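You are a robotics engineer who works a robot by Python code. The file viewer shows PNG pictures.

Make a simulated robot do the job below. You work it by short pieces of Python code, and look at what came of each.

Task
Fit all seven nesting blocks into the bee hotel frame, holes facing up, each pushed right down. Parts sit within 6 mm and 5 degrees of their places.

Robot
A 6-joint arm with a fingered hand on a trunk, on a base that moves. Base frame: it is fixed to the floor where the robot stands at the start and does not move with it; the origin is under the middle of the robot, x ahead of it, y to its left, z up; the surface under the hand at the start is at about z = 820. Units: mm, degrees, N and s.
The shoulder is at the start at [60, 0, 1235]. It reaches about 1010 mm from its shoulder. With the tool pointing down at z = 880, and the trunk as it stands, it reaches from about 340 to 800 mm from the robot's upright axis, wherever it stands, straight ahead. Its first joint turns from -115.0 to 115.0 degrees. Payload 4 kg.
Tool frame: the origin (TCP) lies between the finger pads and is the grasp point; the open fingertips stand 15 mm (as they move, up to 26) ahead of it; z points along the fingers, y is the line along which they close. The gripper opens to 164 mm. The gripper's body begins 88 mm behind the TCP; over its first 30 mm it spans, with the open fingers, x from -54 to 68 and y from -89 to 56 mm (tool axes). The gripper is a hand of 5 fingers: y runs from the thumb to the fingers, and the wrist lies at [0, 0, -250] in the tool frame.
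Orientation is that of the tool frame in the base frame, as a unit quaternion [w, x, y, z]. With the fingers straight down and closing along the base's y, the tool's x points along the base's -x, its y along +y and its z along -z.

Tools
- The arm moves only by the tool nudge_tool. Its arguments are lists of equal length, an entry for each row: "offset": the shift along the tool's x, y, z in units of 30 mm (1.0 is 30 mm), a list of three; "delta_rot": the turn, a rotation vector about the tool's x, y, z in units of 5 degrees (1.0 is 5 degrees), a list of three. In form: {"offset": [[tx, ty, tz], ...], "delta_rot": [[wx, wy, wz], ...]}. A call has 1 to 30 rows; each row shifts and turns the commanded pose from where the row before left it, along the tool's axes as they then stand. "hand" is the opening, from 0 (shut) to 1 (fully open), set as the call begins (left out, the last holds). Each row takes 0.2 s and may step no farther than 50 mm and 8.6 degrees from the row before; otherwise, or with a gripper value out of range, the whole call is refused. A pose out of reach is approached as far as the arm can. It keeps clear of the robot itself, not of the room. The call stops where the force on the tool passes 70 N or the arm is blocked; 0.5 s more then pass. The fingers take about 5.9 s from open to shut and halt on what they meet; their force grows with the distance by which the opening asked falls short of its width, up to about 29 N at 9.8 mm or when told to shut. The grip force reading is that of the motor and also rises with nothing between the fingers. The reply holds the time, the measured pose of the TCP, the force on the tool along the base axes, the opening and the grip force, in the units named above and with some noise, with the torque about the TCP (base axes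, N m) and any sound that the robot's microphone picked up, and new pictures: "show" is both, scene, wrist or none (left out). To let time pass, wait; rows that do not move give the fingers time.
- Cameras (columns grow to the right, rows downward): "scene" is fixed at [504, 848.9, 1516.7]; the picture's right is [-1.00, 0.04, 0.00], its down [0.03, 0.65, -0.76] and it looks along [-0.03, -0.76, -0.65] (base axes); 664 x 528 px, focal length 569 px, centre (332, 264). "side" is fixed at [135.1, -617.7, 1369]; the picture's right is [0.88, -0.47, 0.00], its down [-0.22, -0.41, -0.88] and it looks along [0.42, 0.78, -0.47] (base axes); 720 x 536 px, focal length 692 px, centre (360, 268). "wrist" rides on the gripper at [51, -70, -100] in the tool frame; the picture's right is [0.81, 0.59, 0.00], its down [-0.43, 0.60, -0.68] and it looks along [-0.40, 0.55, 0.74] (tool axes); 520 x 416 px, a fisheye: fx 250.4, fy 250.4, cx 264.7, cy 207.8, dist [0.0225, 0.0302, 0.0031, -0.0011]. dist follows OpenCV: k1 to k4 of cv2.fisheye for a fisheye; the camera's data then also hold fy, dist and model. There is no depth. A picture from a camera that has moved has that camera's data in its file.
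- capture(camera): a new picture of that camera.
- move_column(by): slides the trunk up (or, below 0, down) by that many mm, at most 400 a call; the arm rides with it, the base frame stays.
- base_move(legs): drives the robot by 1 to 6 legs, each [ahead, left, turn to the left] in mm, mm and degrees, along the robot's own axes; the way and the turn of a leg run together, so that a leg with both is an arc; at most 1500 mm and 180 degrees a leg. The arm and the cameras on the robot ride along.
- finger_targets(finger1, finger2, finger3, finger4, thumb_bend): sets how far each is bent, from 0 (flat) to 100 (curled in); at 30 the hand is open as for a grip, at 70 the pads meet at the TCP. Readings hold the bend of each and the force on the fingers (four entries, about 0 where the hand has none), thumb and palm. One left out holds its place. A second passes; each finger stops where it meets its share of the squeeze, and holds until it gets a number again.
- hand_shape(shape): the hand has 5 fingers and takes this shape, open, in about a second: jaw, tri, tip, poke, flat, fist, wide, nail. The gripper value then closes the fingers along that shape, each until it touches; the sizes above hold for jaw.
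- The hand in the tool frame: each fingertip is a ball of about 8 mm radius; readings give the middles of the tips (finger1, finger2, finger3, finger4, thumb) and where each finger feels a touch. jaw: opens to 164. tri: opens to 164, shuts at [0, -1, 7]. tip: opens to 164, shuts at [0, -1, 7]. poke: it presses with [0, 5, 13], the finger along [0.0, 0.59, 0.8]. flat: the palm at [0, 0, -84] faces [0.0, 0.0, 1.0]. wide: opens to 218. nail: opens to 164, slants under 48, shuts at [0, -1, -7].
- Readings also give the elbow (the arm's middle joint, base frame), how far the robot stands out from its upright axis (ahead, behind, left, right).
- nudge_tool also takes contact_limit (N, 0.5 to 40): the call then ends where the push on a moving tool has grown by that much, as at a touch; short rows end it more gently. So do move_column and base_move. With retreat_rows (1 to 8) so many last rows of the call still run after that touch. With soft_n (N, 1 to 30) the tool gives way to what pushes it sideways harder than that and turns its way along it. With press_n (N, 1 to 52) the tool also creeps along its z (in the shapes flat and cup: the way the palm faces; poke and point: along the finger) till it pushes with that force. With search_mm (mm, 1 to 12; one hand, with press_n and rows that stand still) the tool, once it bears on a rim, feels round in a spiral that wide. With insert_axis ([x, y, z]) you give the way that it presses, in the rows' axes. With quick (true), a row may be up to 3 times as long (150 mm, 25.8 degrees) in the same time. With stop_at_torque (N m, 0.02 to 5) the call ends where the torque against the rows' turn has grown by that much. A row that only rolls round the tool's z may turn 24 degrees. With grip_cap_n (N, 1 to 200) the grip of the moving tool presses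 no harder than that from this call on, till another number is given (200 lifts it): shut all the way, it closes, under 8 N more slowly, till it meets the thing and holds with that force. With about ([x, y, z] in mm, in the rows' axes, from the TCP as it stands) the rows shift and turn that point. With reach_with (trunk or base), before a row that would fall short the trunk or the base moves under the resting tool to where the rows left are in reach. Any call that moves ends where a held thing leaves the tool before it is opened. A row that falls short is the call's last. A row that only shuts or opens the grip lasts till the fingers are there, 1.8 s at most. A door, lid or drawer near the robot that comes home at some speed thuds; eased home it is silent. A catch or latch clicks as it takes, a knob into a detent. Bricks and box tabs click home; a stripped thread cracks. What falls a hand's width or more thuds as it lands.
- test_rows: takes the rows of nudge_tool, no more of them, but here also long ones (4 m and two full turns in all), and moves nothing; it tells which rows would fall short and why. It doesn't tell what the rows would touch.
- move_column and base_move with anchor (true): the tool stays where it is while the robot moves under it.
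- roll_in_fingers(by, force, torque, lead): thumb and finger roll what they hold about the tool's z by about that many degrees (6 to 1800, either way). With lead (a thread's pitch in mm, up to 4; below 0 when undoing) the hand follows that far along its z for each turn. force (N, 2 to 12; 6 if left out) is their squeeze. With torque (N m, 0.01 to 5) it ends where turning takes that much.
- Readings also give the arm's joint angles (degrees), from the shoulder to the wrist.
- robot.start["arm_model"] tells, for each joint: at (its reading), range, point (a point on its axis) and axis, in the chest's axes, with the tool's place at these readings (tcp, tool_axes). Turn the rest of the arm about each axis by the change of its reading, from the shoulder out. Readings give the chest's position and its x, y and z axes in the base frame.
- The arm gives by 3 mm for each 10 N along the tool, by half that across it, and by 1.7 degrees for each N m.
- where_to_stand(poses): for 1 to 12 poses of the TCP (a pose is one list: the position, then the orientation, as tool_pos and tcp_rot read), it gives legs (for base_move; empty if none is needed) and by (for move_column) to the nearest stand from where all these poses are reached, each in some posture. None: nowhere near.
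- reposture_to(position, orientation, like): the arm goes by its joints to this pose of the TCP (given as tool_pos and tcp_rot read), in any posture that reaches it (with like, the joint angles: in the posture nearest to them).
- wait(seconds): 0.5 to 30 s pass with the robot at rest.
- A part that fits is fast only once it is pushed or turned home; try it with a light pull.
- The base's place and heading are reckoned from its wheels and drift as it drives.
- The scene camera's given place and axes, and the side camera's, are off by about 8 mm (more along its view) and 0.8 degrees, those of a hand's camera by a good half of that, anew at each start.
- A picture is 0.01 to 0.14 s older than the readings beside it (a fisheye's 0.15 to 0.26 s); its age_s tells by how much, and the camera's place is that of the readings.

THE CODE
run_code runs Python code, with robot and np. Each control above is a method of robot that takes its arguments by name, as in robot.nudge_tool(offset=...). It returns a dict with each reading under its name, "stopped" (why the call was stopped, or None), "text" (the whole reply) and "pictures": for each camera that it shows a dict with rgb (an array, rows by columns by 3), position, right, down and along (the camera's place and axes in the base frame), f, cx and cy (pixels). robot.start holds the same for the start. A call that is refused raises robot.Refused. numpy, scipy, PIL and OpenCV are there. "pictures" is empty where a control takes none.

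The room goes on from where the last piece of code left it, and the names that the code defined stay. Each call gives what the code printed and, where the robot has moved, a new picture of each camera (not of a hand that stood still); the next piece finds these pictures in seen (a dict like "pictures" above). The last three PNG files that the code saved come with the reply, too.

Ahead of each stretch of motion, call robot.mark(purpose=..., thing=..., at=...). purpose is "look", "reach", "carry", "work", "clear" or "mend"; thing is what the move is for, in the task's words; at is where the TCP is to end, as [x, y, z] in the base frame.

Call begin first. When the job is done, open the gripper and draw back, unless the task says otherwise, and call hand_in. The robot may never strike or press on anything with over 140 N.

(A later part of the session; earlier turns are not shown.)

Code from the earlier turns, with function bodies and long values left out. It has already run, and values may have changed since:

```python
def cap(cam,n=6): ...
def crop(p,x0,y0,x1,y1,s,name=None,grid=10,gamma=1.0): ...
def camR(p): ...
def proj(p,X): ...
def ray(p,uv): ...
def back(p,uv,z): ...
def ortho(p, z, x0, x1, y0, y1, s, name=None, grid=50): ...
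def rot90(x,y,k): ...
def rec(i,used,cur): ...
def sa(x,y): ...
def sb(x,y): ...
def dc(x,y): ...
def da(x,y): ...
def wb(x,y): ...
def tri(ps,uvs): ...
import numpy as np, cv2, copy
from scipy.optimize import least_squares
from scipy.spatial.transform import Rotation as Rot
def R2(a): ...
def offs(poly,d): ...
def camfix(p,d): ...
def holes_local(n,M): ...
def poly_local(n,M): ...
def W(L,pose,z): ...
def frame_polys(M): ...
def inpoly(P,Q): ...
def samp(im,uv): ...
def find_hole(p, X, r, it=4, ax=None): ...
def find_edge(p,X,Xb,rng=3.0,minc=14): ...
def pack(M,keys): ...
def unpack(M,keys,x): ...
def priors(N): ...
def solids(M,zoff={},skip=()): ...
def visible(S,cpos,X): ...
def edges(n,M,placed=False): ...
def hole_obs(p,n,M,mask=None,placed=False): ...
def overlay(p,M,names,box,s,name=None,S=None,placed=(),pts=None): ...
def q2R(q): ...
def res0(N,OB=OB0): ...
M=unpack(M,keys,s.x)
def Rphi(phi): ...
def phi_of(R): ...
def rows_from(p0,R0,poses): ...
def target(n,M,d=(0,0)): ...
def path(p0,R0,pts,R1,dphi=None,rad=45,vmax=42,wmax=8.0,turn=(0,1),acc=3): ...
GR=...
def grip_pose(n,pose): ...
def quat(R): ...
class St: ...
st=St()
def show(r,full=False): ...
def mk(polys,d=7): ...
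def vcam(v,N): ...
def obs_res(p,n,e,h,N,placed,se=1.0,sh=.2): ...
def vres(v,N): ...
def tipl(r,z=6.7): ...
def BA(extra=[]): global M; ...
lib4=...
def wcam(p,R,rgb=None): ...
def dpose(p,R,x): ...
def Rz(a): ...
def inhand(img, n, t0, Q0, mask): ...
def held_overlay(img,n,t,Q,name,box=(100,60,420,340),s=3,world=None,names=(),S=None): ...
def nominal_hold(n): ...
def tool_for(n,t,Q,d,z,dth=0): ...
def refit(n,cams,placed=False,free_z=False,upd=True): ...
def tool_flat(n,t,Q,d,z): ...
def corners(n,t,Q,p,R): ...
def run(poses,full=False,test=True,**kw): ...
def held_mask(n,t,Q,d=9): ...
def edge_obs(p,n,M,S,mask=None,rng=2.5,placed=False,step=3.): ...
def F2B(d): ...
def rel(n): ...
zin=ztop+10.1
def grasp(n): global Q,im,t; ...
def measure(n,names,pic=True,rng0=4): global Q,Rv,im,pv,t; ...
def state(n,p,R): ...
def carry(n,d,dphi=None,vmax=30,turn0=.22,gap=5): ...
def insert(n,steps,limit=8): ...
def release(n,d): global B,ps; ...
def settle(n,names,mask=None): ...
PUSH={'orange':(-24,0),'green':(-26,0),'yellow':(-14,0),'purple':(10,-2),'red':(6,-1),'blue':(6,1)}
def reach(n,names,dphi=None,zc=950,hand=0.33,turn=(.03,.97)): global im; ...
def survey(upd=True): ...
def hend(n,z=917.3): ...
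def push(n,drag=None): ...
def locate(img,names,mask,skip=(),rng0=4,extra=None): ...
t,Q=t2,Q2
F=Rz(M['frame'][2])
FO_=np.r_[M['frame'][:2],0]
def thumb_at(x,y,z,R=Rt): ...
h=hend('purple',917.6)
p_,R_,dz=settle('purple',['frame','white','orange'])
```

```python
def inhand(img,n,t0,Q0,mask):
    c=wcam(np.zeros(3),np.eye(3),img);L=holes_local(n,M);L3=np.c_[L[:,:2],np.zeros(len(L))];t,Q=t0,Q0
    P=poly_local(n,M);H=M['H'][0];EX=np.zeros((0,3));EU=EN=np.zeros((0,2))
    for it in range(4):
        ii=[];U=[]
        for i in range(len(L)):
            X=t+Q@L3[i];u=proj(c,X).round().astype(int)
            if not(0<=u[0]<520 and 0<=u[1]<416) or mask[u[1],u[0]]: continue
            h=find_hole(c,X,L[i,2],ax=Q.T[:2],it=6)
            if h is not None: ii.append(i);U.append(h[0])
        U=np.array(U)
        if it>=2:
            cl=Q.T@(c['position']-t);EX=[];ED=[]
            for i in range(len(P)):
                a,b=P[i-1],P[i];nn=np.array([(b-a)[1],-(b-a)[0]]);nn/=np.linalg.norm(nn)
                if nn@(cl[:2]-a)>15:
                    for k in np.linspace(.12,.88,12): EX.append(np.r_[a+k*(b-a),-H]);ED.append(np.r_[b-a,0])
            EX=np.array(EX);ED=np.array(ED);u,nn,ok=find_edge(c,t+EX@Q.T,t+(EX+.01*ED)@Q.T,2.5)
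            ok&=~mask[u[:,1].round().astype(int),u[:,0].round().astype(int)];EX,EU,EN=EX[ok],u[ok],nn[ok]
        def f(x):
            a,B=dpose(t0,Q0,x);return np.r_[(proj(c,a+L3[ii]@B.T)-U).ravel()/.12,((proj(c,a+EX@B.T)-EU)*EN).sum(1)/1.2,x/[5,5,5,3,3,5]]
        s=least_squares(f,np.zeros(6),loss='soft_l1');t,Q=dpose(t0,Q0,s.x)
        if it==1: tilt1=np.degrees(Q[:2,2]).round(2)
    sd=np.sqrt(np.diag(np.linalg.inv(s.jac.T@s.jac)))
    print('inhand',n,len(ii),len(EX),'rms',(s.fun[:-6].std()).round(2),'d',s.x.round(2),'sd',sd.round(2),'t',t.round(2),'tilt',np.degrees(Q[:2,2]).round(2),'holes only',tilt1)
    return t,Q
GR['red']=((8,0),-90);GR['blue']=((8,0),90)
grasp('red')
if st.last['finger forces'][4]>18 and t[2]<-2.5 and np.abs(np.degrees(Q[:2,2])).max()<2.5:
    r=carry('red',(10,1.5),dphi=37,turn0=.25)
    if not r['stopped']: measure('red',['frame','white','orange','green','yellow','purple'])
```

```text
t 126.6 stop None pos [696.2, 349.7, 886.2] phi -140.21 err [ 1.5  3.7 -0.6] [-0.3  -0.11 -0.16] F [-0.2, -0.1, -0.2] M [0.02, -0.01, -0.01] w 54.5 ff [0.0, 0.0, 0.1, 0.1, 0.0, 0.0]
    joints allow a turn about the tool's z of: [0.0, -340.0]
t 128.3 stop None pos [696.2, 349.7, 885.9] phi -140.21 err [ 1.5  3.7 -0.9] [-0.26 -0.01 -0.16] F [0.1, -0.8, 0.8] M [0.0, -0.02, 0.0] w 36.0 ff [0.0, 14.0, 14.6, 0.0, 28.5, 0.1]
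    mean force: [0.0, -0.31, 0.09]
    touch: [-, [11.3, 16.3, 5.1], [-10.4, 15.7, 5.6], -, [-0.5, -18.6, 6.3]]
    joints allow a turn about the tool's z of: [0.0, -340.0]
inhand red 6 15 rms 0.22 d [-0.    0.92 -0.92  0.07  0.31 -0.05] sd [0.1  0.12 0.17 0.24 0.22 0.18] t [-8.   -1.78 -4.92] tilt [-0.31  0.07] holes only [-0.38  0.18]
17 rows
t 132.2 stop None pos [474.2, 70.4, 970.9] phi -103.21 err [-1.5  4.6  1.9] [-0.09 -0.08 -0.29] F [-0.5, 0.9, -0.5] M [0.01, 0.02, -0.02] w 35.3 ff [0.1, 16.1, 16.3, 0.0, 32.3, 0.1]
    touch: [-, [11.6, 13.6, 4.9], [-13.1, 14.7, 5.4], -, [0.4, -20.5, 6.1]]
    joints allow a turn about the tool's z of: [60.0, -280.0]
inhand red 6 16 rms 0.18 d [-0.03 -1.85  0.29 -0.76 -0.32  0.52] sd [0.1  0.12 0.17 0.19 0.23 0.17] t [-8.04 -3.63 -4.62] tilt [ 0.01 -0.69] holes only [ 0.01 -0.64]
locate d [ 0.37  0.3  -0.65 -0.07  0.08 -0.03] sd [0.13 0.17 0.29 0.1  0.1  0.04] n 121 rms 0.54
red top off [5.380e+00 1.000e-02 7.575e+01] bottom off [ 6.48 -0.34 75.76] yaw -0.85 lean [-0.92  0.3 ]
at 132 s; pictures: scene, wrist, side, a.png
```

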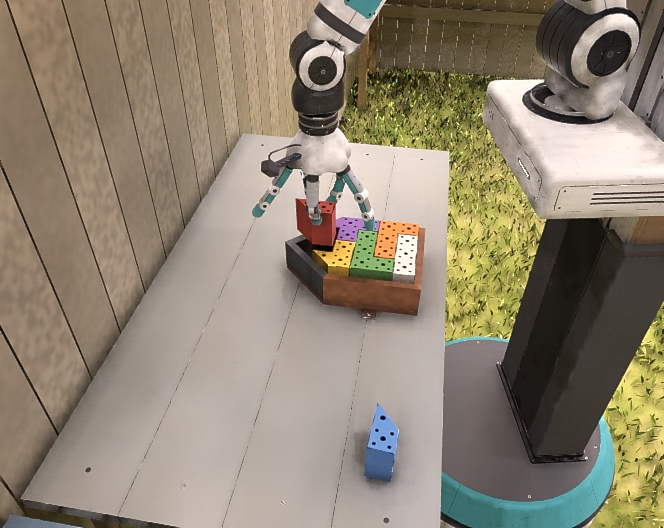

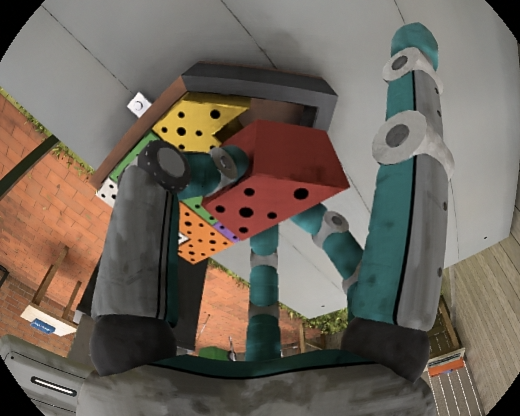

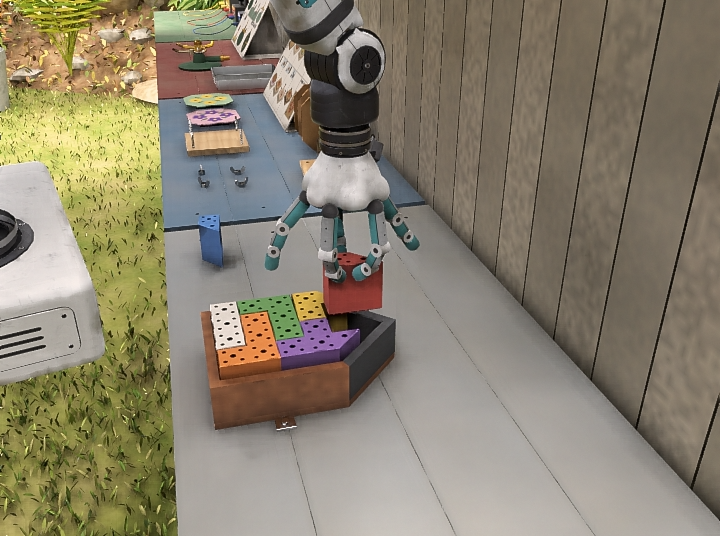

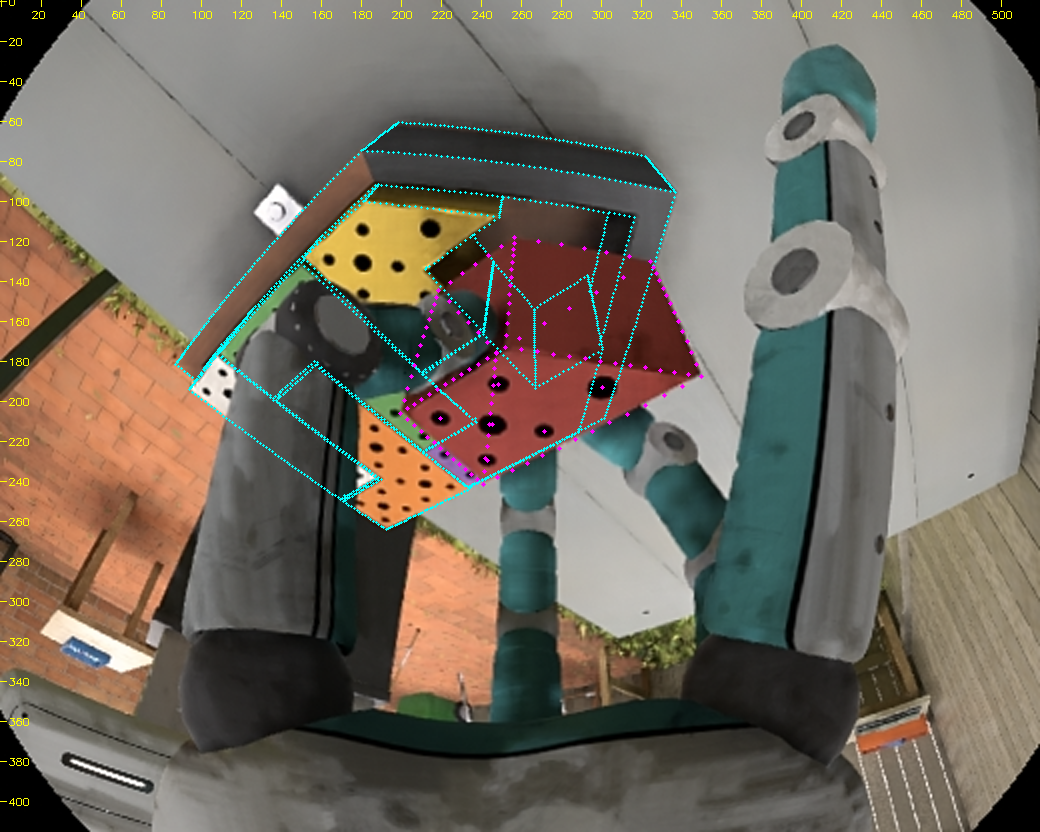

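```python
h=hend('red',917.0);print(h)
r=insert('red',[(4,1,71),(3,1,66),(2,.3,61),(0,-1.5,56),(-1.5,-2.6,51),(-2.5,-3.2,45),(-3.2,-3.6,38),(-3.6,-3.8,30),(-3.8,-3.8,h)])
measure('red',['frame','white','orange'])
```

```text
20.71884712318672
t 135.1 stop stopped in row 9: the force on the tool changed by as much as was asked; the commanded pose now lies on the row's line, as far along as the tool got pos [473.2, 78.9, 921.5] phi -102.40 err [-0.1  0.1  4.5] [-0.   -0.03 -0.01] F [-0.1, -3.3, -1.3] M [-0.11, 0.02, -0.03] w 35.4 ff [0.0, 17.6, 18.2, 0.0, 32.7, 0.0]
    touch: [-, [13.2, 15.0, 5.1], [-13.3, 13.6, 6.0], -, [0.3, -21.8, 5.9]]
    joints allow a turn about the tool's z of: [60.0, -280.0]
    stopped in row 9: the force on the tool changed by as much as was asked; the commanded pose now lies on the row's line, as far along as the tool got
Traceback (most recent call last):
  File "code57", line 4, in <module>
    measure('red',['frame','white','orange'])
    ~~~~~~~^^^^^^^^^^^^^^^^^^^^^^^^^^^^^^^^^^
  File "code30", line 4, in measure
    im=cap('wrist',4)['rgb'];t,Q=inhand(im,n,t,Q,maskC)
                                 ~~~~~~^^^^^^^^^^^^^^^^
  File "code56", line 20, in inhand
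    ok&=~mask[u[:,1].round().astype(int),u[:,0].round().astype(int)];EX,EU,EN=EX[ok],u[ok],nn[ok]
         ~~~~^^^^^^^^^^^^^^^^^^^^^^^^^^^^^^^^^^^^^^^^^^^^^^^^^^^^^^^
IndexError: index -61932331 is out of bounds for axis 0 with size 416
at 135 s; pictures: scene, wrist, side
```

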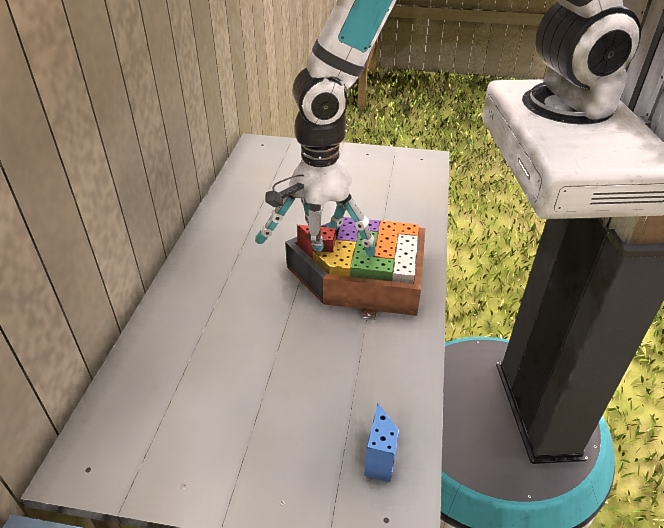

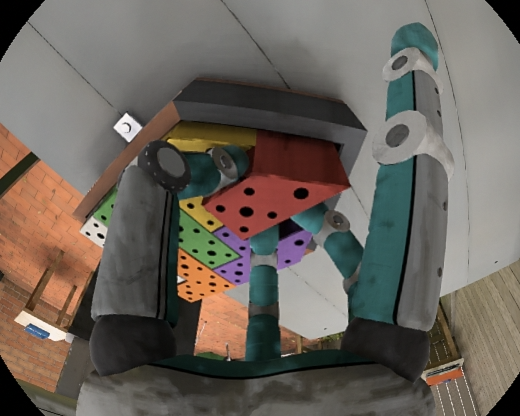

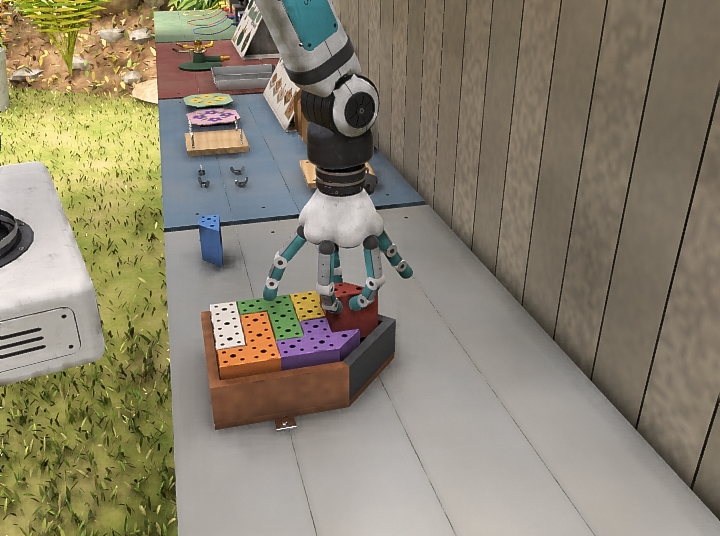

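```python
_find_edge=find_edge
def find_edge(p,X,Xb,rng=3.0,minc=14):
    u,n,ok=_find_edge(p,X,Xb,rng,minc);u[~ok]=0;return u,n,ok
inhand_e=inhand
ns=dict(globals());exec(lib4,ns)
import types
inhand_h=types.FunctionType(ns['inhand'].__code__,globals())
inhand=inhand_h
measure('red',['frame','white','orange'])
survey();
```

```text
inhand red 6 holes rms px 0.02 d [ 0.16 -0.05  0.23 -0.38  0.98 -0.65] sd [0.11 0.14 0.19 0.3  0.25 0.18] t [-7.88 -3.67 -4.39] tilt [-0.97 -1.06]
locate d [ 0.13  0.57 -0.22 -0.07  0.36 -0.08] sd [0.14 0.21 0.26 0.09 0.12 0.08] n 139 rms 0.4
red top off [-2.69 -3.02 26.6 ] bottom off [-2.08 -2.22 26.61] yaw 0.55 lean [-0.51 -0.68]
white holes [15, 15] pose [ 3.2920e+02  1.1179e+02  7.7110e+01 -2.0000e-02] moved [ 0.  0. -0.] rms 0.25
   rel [-0.38 -0.83 -0.02]
orange holes [20, 20] pose [ 3.4790e+02  3.3580e+01 -1.0275e+02  2.0000e-02] moved [-0.    0.01 -0.01] rms 0.26
   rel [ 0.32 -0.86  0.12]
green holes [13, 19] pose [ 4.0621e+02  1.3084e+02  7.7280e+01 -1.0000e-02] moved [-0.31  0.17  0.21] rms 0.29
   rel [-0.41 -1.37  0.15]
yellow holes [10, 10] pose [4.4028e+02 1.2385e+02 7.7970e+01 3.9000e-01] moved [-1.95  1.02  2.25] rms 0.6
   rel [-1.19 -2.29  0.84]
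purple holes [11, 16] pose [ 4.1682e+02  1.9340e+01  1.6716e+02 -5.0000e-02] moved [ 0.04  0.05 -0.04] rms 0.37
   rel [-1.15 -1.89  0.03]
at 135 s; pictures: a.png
```

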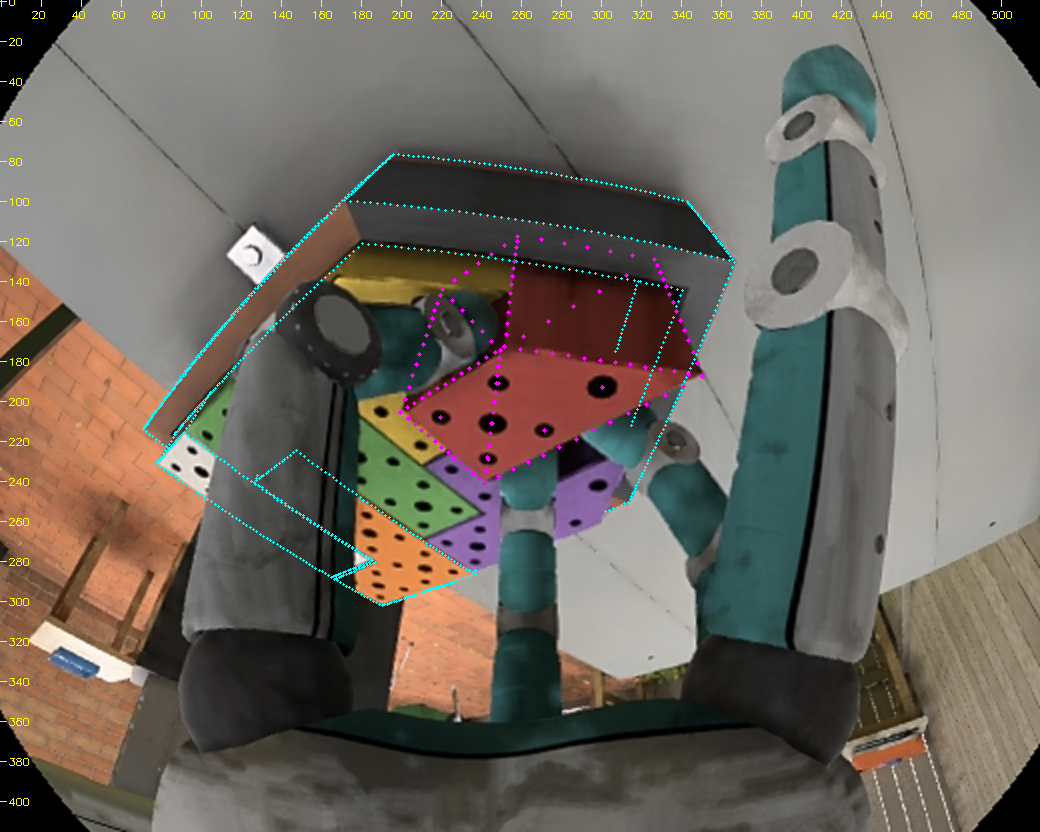

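```python
release('red',(1.0,.4,-5.3))
p_,R_,dz=settle('red',['frame','white','orange','green','purple'])
```

```text
t 135.8 stop None pos [472.9, 79.9, 917.2] phi -102.40 err [-0.9  3.5 -0.6] [ 0.08 -0.25  0.08] F [-0.5, -3.3, 1.3] M [-0.02, 0.05, 0.03] w 35.4 ff [0.0, 17.8, 18.7, 0.0, 33.0, 0.0]
    touch: [-, [13.5, 13.9, 5.1], [-13.4, 13.5, 5.8], -, [-0.2, -20.9, 5.9]]
    joints allow a turn about the tool's z of: [60.0, -280.0]
t 137.3 stop None pos [473.9, 80.8, 917.6] phi -102.40 err [ 0.1  4.4 -0.2] [ 0.2  -0.26  0.08] F [1.4, 0.7, -0.3] M [-0.03, 0.0, 0.02] w 43.2 ff [0.1, 0.1, 0.0, 0.0, 0.1, 0.0]
    mean force: [0.06, -1.33, 0.29]
    joints allow a turn about the tool's z of: [60.0, -280.0]
locate d [-0.83 -0.4  -0.62 -0.06  0.24  0.08] sd [0.1  0.12 0.14 0.1  0.06 0.05] n 148 rms 0.4
red holes [5] pose [ 4.6631e+02  7.7120e+01 -1.2670e+01 -8.0000e-02] moved [-2.78 -2.32  0.2 ] rms 0.26
rel [ 2.88 -2.19  0.2 ] dz -0.08
at 137 s; pictures: scene, wrist, side, a.png
```

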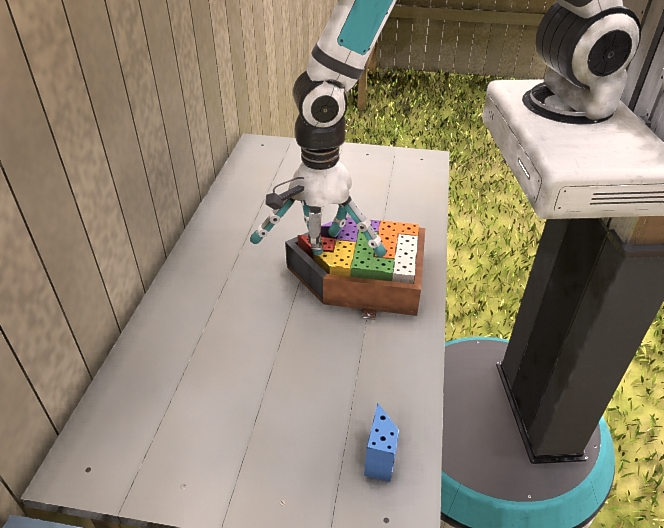

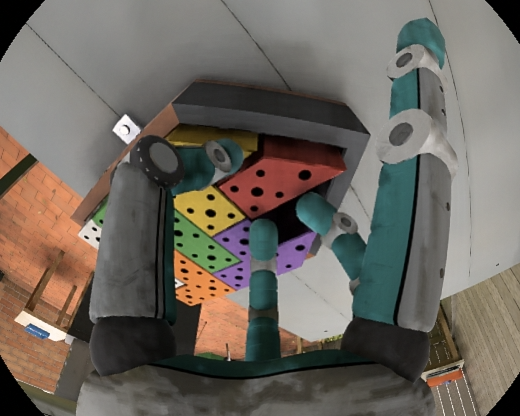

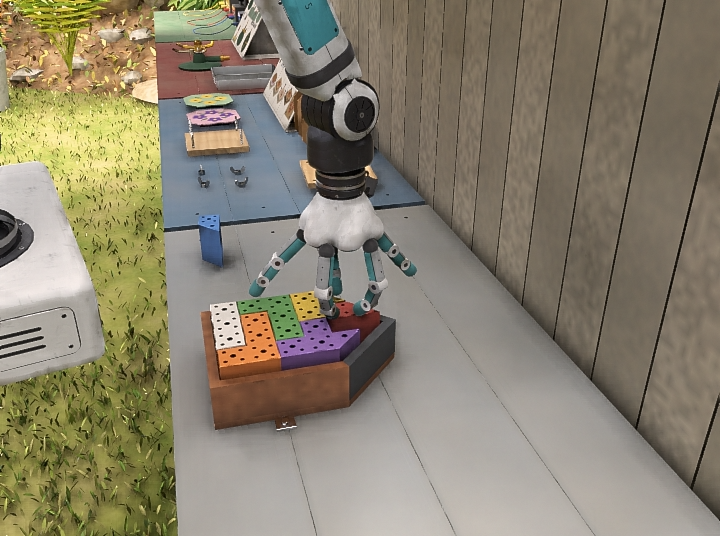

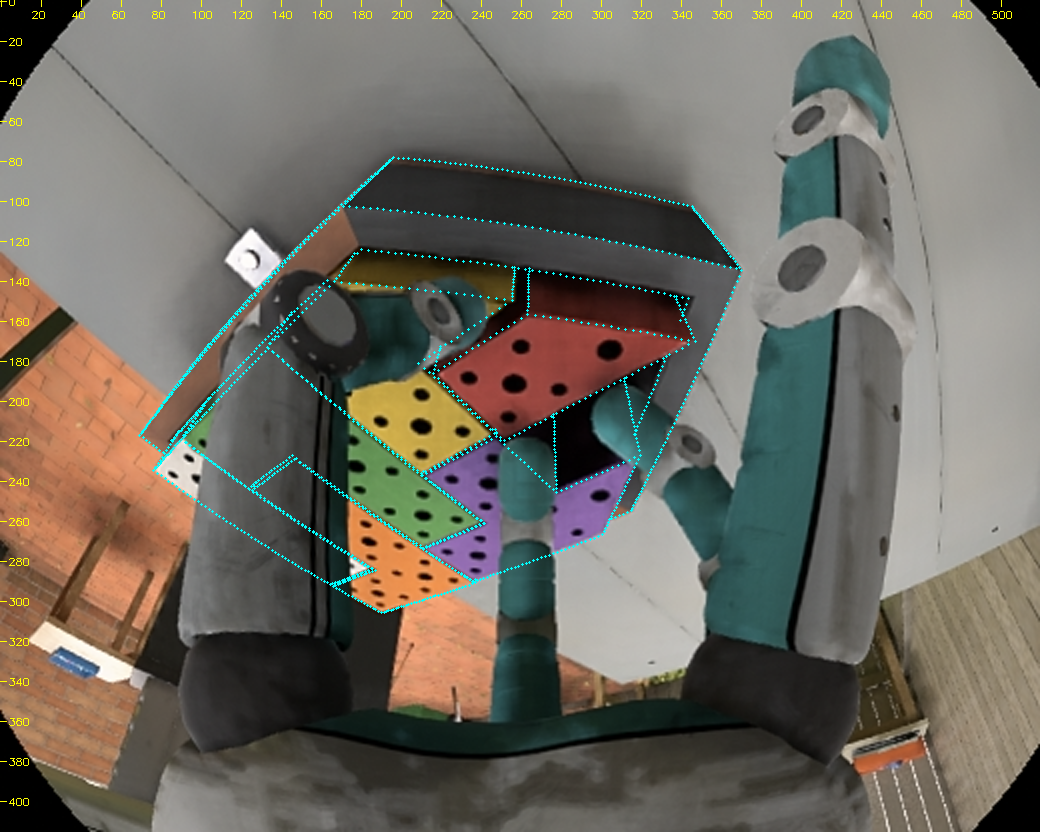

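```python
st.p,st.R=p_,R_
tl_=np.array(st.last['fingertips']);ml=np.array([0,tl_[1:3,1].mean(),6.5])
Rt=Rot.from_rotvec(np.radians(16.5)*F[:,1]).as_matrix()@Rphi(M['frame'][2])
def m_at(x,y,z): return FO_+F@[x,y,z]-Rt@ml
R0_=st.R;dr=Rot.from_matrix(Rt@R0_.T).as_rotvec();m0=F.T@(st.p+st.R@ml-FO_);print(m0)
PP=[]
for k,(x,y,z) in((.3,(10.5,98,911.5)),(.65,(14.5,100.5,909)),(.92,(15.5,101,902)),(1,(15,101,897.8))):
    R=Rot.from_rotvec(dr*k).as_matrix()@R0_;PP.append((FO_+F@[x,y,z]-R@ml,R))
P2=[(m_at(15-12.5*k,101-1.5*k,897.8),Rt) for k in np.linspace(0,1,6)[1:]]
for p,R in PP+P2[-1:]: print((((tl_@R.T+p)-FO_)@F)[[4,1,2,0,3]].round(0).tolist())
robot.mark(purpose='mend',thing='red nesting block',at=P2[-1][0].round(1).tolist())
zs=[((tl_@R.T+p)[[4,3],2]).min() for p,R in PP]
assert min(zs)>910.5
r=run(PP)
if not r['stopped'] and max(r['finger forces'])<1.5:
    r=run(P2,contact_limit=4)
B={'wrist':cap('wrist',3)}
M['red']=target('red',M,(-1.5,-2.3))
p_,R_,dz=settle('red',['frame','white','orange','green','purple'])
```

```text
[  5.88324216  93.8165858  911.99035631]
[[-43.0, 98.0, 916.0], [10.0, 115.0, 912.0], [11.0, 81.0, 912.0], [-47.0, 205.0, 930.0], [-46.0, -10.0, 931.0]]
[[-38.0, 101.0, 919.0], [14.0, 117.0, 909.0], [15.0, 83.0, 909.0], [-41.0, 208.0, 933.0], [-41.0, -7.0, 934.0]]
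[[-36.0, 101.0, 916.0], [15.0, 118.0, 902.0], [16.0, 84.0, 902.0], [-38.0, 208.0, 930.0], [-38.0, -7.0, 931.0]]
[[-36.0, 101.0, 913.0], [15.0, 118.0, 898.0], [15.0, 84.0, 898.0], [-37.0, 208.0, 927.0], [-38.0, -6.0, 928.0]]
[[-49.0, 100.0, 913.0], [2.0, 116.0, 898.0], [3.0, 82.0, 898.0], [-50.0, 207.0, 927.0], [-50.0, -8.0, 928.0]]
t 138.6 stop None pos [477.7, 67.3, 909.1] phi -102.95 err [-0.2  2.1 -1.7] [-0.21 -0.18 -0.15] F [-0.1, 0.2, 1.7] M [-0.08, 0.06, -0.03] w 42.3 ff [0.0, 0.0, 2.0, 0.0, 0.1, 0.0]
    touch: [-, -, [-27.7, 42.8, -1.9], -, -]
    joints allow a turn about the tool's z of: [110.0, -230.0]
locate d [-0.75 -2.28  1.17 -0.11  0.04  0.18] sd [0.1  0.12 0.16 0.14 0.09 0.06] n 133 rms 0.59
red holes [0] pose [467.18  81.41 -12.87   0.  ] moved [0. 0. 0.] rms 0.0
rel [-1.5 -2.3  0. ] dz 0.0
at 139 s; pictures: scene, wrist, side, a.png
```

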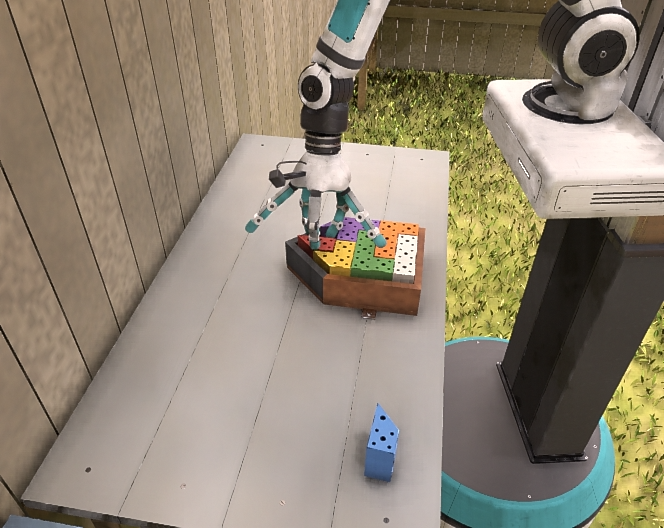

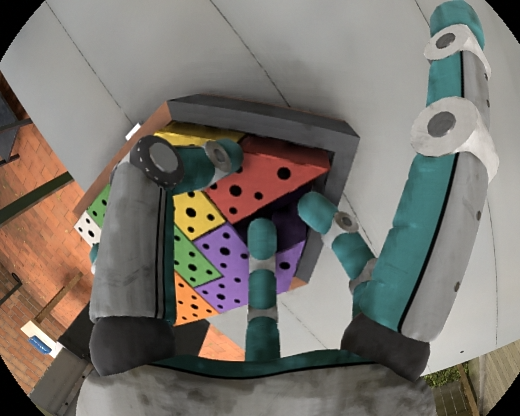

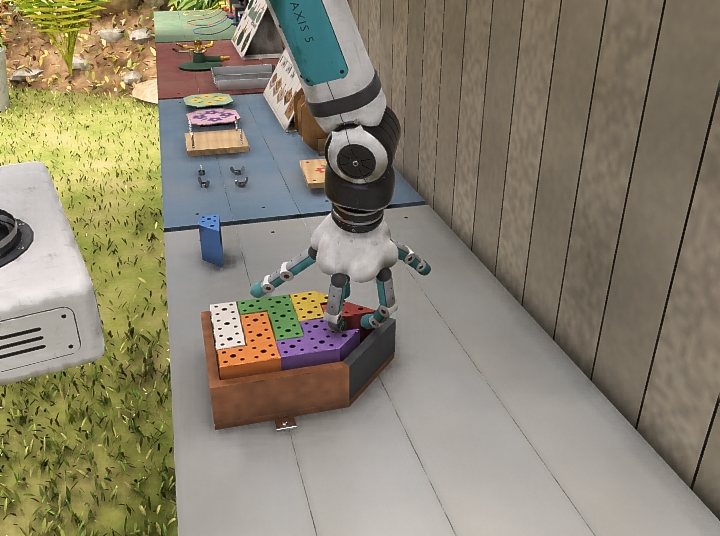

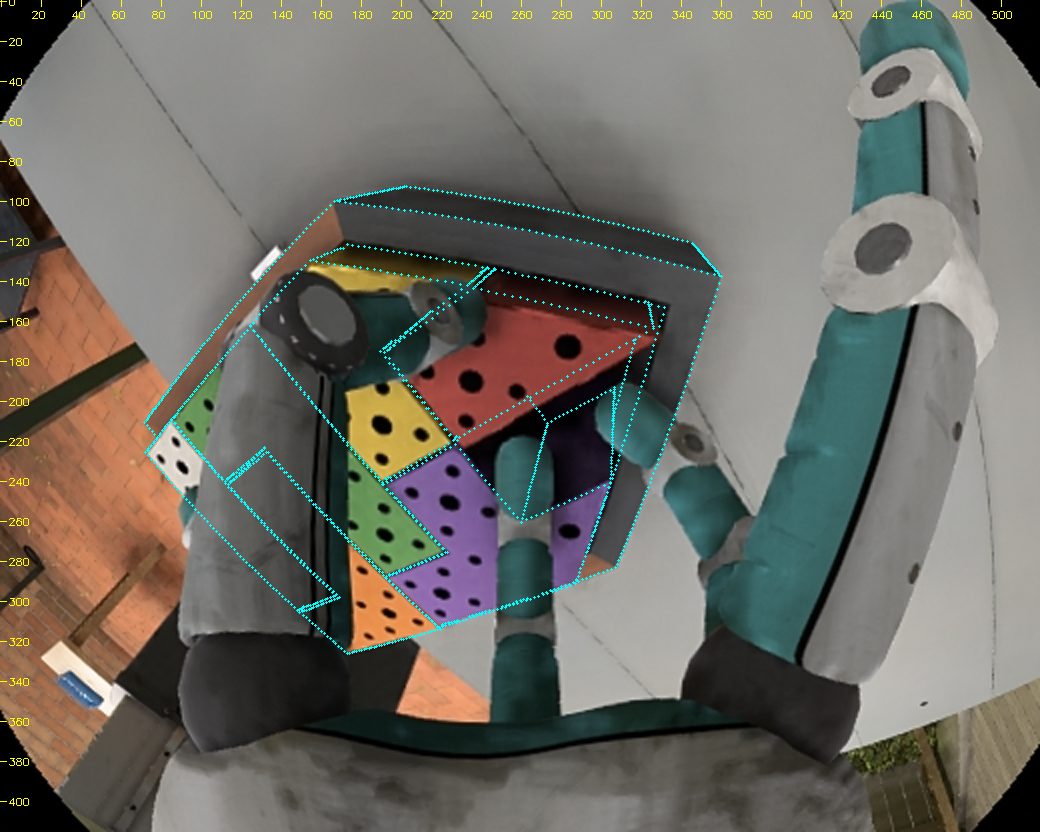

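```python
P2=[(m_at(15-14*k,101,897.8),Rt) for k in np.linspace(0,1,6)[1:]]
r=run(P2,contact_limit=4)
B={'wrist':cap('wrist',3)}
M['red']=target('red',M,(-1.5,-2.3))
p_,R_,dz=settle('red',['frame','white','orange','green','purple'])
```

```text
t 140.1 stop None pos [480.4, 77.3, 909.7] phi -102.85 err [-0.6 -1.5 -1.1] [-0.2  -0.08 -0.02] F [1.5, -2.2, 0.1] M [-0.05, 0.0, 0.05] w 43.3 ff [0.1, 0.8, 2.5, 0.0, 0.1, 0.0]
    touch: [-, [16.9, 17.4, 8.7], [-33.5, 40.2, -1.6], -, -]
    joints allow a turn about the tool's z of: [100.0, -240.0]
locate d [-0.24  0.9  -1.36  0.08  0.23 -0.07] sd [0.13 0.14 0.19 0.14 0.1  0.08] n 108 rms 0.69
red holes [6] pose [468.12  81.97 -11.77   0.74] moved [0.94 0.56 1.1 ] rms 1.22
rel [-2.25 -1.5   1.1 ] dz 0.74
at 140 s; pictures: scene, wrist, side, a.png
```

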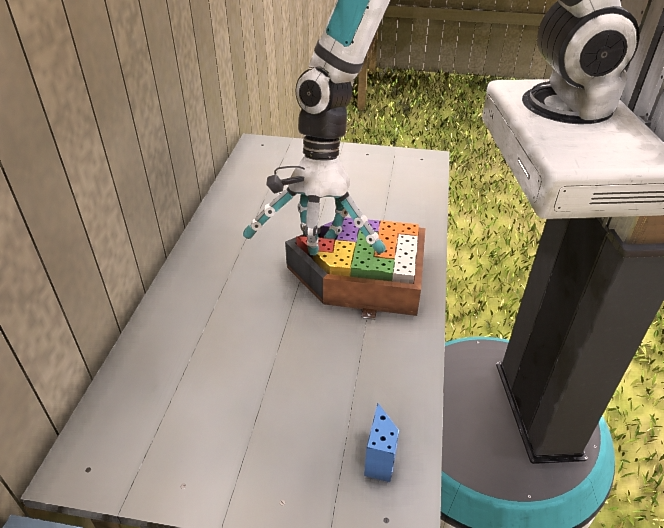

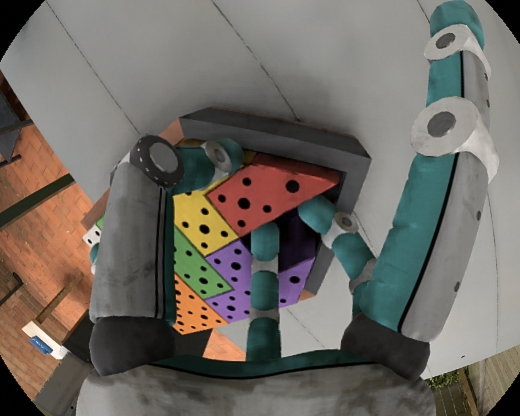

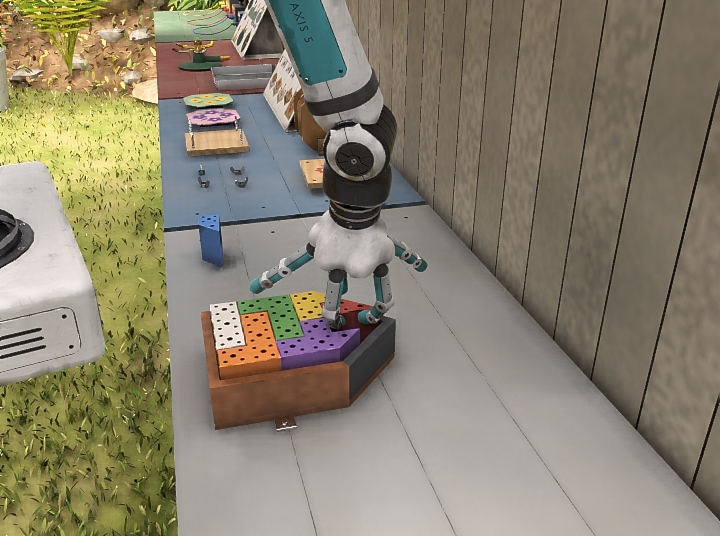

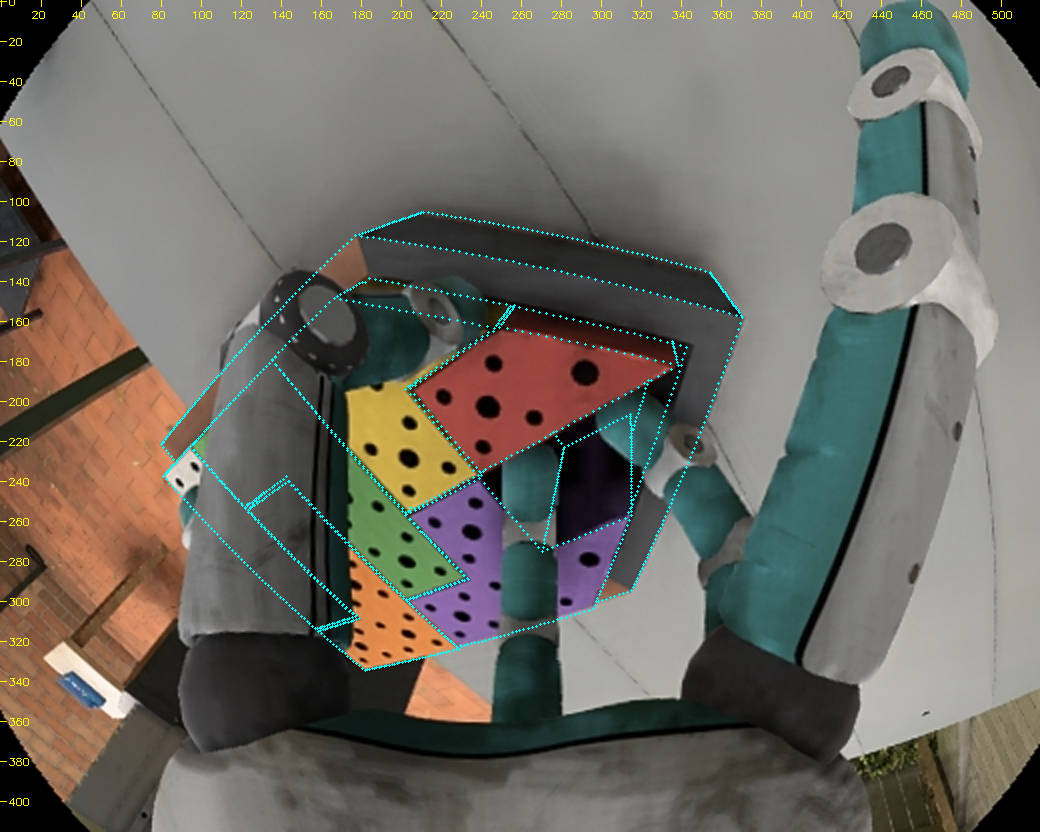

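```python
st.p=st.p+F2B((1,0,0))
n='red';c=W([PUSH[n]],M[n],0)[0,:2];R=Rphi(-95);top=np.r_[c+1.5*R[:2,1],zin+20]
robot.mark(purpose='work',thing='red nesting block',at=[*top[:2].round(1).tolist(),round(zin+14,1)])
r=run([(st.p+F2B((3,1,5)),st.R),(st.p+F2B((3,1,16)),st.R)])
PP=path(st.p,st.R,[top],R,vmax=7,acc=2)
print([round(((tl_@R_.T+p)[:,2]).min(),1) for p,R_ in PP])
r=run(PP,hand=0.075)
survey();
```

```text
t 141.1 stop None pos [480.5, 75.8, 924.0] phi -102.87 err [-0.6  1.1 -2.8] [-0.07 -0.1  -0.03] F [0.4, 0.0, 0.4] M [-0.02, 0.05, 0.0] w 42.5 ff [0.0, 0.1, 0.0, 0.1, 0.0, 0.0]
    joints allow a turn about the tool's z of: [100.0, -240.0]
[np.float64(914.0), np.float64(914.3), np.float64(914.3)]
Traceback (most recent call last):
  File "code62", line 8, in <module>
    r=run(PP,hand=0.075)
  File "code23", line 7, in run
    return _run(poses,full,**kw)
  File "code11", line 13, in run
    ch=poses[i:i+30];r=robot.nudge_tool(**rows_from(st.p,st.R,ch),**kw);st.p,st.R=np.array(ch[-1][0],float),ch[-1][1];st.last=r;LOG.append((st.p.copy(),st.R,r));show(r,full)
                       ~~~~~~~~~~~~~~~~^^^^^^^^^^^^^^^^^^^^^^^^^^^^^^^^
Refused: row 2 steps farther than a row can; nothing moved
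at 141 s; pictures: scene, wrist, side
```

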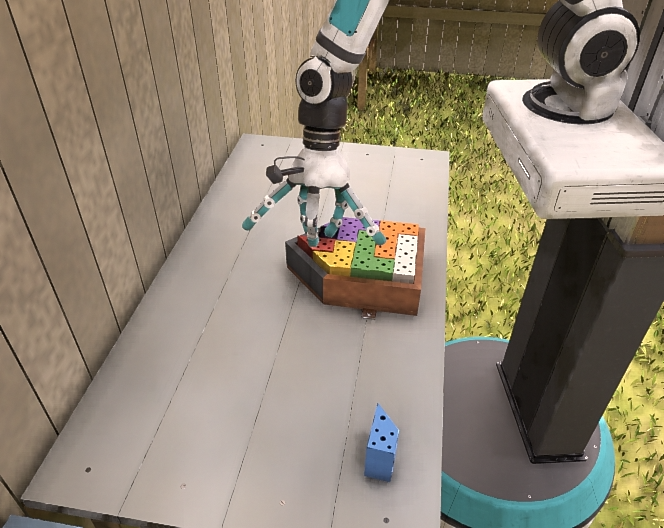

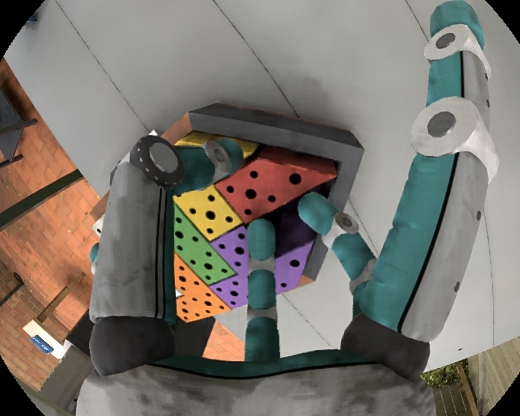

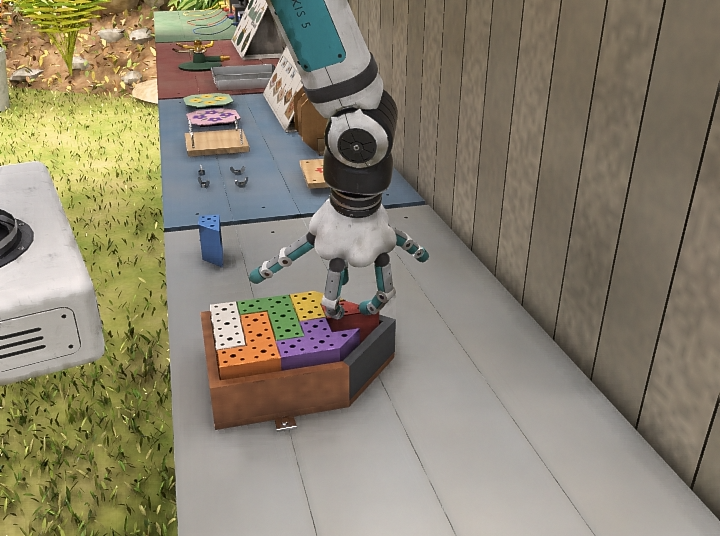

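```python
B={'wrist':cap('wrist',3)}
p_,R_,dz=settle('red',['frame','white','orange','green','purple'])
survey(False);
```

```text
locate d [-0.47  0.5   0.33  0.08  0.03 -0.08] sd [0.12 0.15 0.19 0.14 0.08 0.06] n 135 rms 0.62
red holes [5] pose [466.84  78.67 -12.74   0.  ] moved [-1.28 -3.3  -0.97] rms 0.23
rel [ 1.25 -2.02  0.13] dz 0.0
white holes [15, 15] pose [ 3.2920e+02  1.1178e+02  7.7110e+01 -2.0000e-02] moved [-0. -0. -0.] rms 0.25
   rel [-0.38 -0.83 -0.02]
orange holes [17, 20] pose [ 3.4788e+02  3.3560e+01 -1.0274e+02  3.0000e-02] moved [-0.02 -0.02  0.01] rms 0.27
   rel [ 0.32 -0.86  0.12]
green holes [19, 20] pose [ 4.0596e+02  1.3090e+02  7.7380e+01 -3.0000e-02] moved [-0.25  0.07  0.1 ] rms 0.47
   rel [-0.41 -1.37  0.15]
yellow holes [11, 10] pose [ 4.4008e+02  1.2338e+02  7.8540e+01 -3.0000e-02] moved [-0.2  -0.47  0.57] rms 0.25
   rel [-1.19 -2.29  0.84]
purple holes [12, 16] pose [ 4.1704e+02  1.9720e+01  1.6781e+02 -2.0000e-02] moved [0.23 0.38 0.65] rms 0.41
   rel [-1.15 -1.89  0.03]
red holes [4, 0] pose [466.75  77.34 -12.26  -1.24] moved [-0.09 -1.33  0.47] rms 0.47
   rel [ 1.25 -2.02  0.13]
at 141 s; pictures: a.png
```

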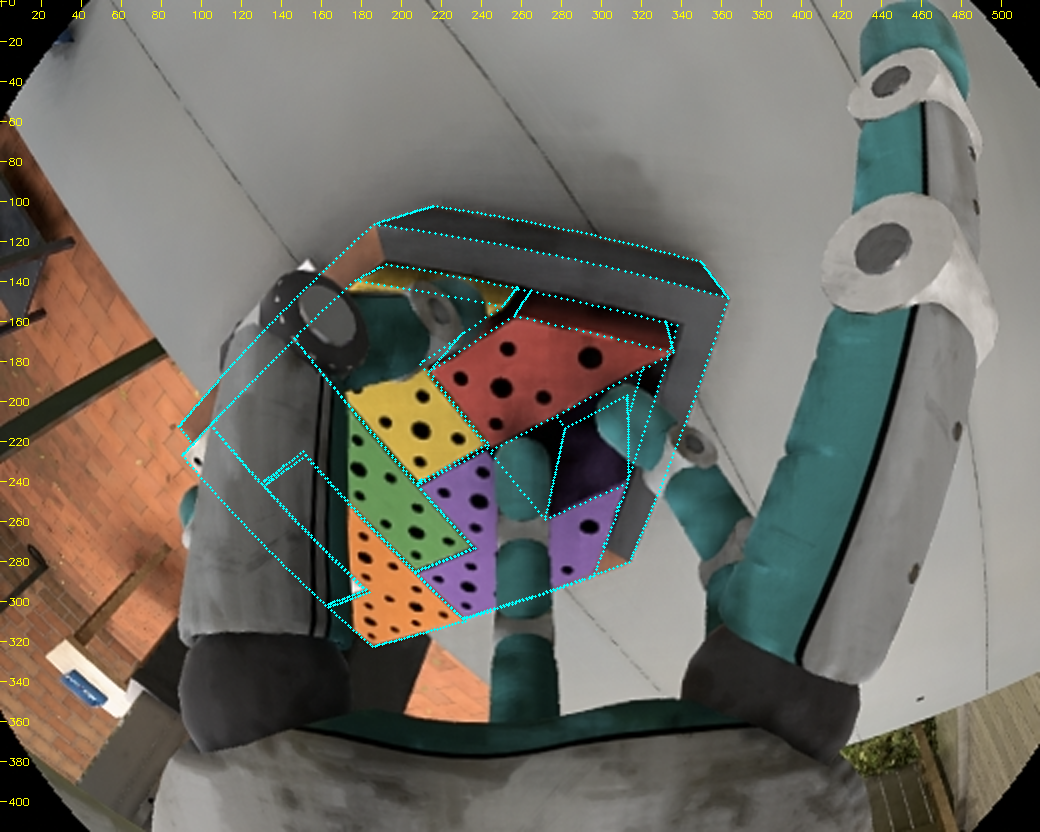

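```python
st.p,st.R=p_,R_
reach('blue',['blue'],dphi=85)
survey();
```

```text
14 rows
t 144.4 stop None pos [410.2, 453.1, 912.4] phi -17.66 err [-1.5  2.2 -2.6] [-0.05 -0.32  0.26] F [-0.1, -0.1, 0.1] M [0.02, -0.02, 0.0] w 51.8 ff [0.0, 0.1, 0.0, 0.0, 0.1, 0.0]
    joints allow a turn about the tool's z of: [100.0, -240.0]
locate d [ 0.63 -1.34  0.27 -0.61  0.09  0.16] sd [0.18 0.23 0.41 0.23 0.23 0.19] n 99 rms 0.75
white holes [0, 15] pose [329.35 112.46  77.08  -0.45] moved [ 0.15  0.68 -0.03] rms 0.24
   rel [-1.07 -0.83 -0.05]
orange holes [0, 20] pose [ 348.2    34.7  -102.76   -0.76] moved [ 0.3   1.12 -0.02] rms 0.24
   rel [-0.84 -0.82  0.11]
green holes [5, 20] pose [ 4.0596e+02  1.3100e+02  7.7420e+01 -9.0000e-02] moved [-0.26  0.16  0.13] rms 0.71
   rel [-0.52 -1.65  0.29]
yellow holes [11, 11] pose [ 4.4009e+02  1.2338e+02  7.8460e+01 -5.0000e-02] moved [-0.19 -0.46  0.5 ] rms 0.25
   rel [-0.69 -2.37  1.33]
purple holes [16, 16] pose [ 4.1706e+02  1.9710e+01  1.6789e+02 -2.0000e-02] moved [0.24 0.38 0.73] rms 0.27
   rel [-1.57 -1.74  0.76]
red holes [6, 6] pose [ 4.6671e+02  7.9010e+01 -1.2630e+01 -7.0000e-02] moved [-0.13  0.34  0.1 ] rms 0.22
   rel [ 0.95 -2.23  0.24]
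at 144 s; pictures: scene, wrist, side, a.png
```

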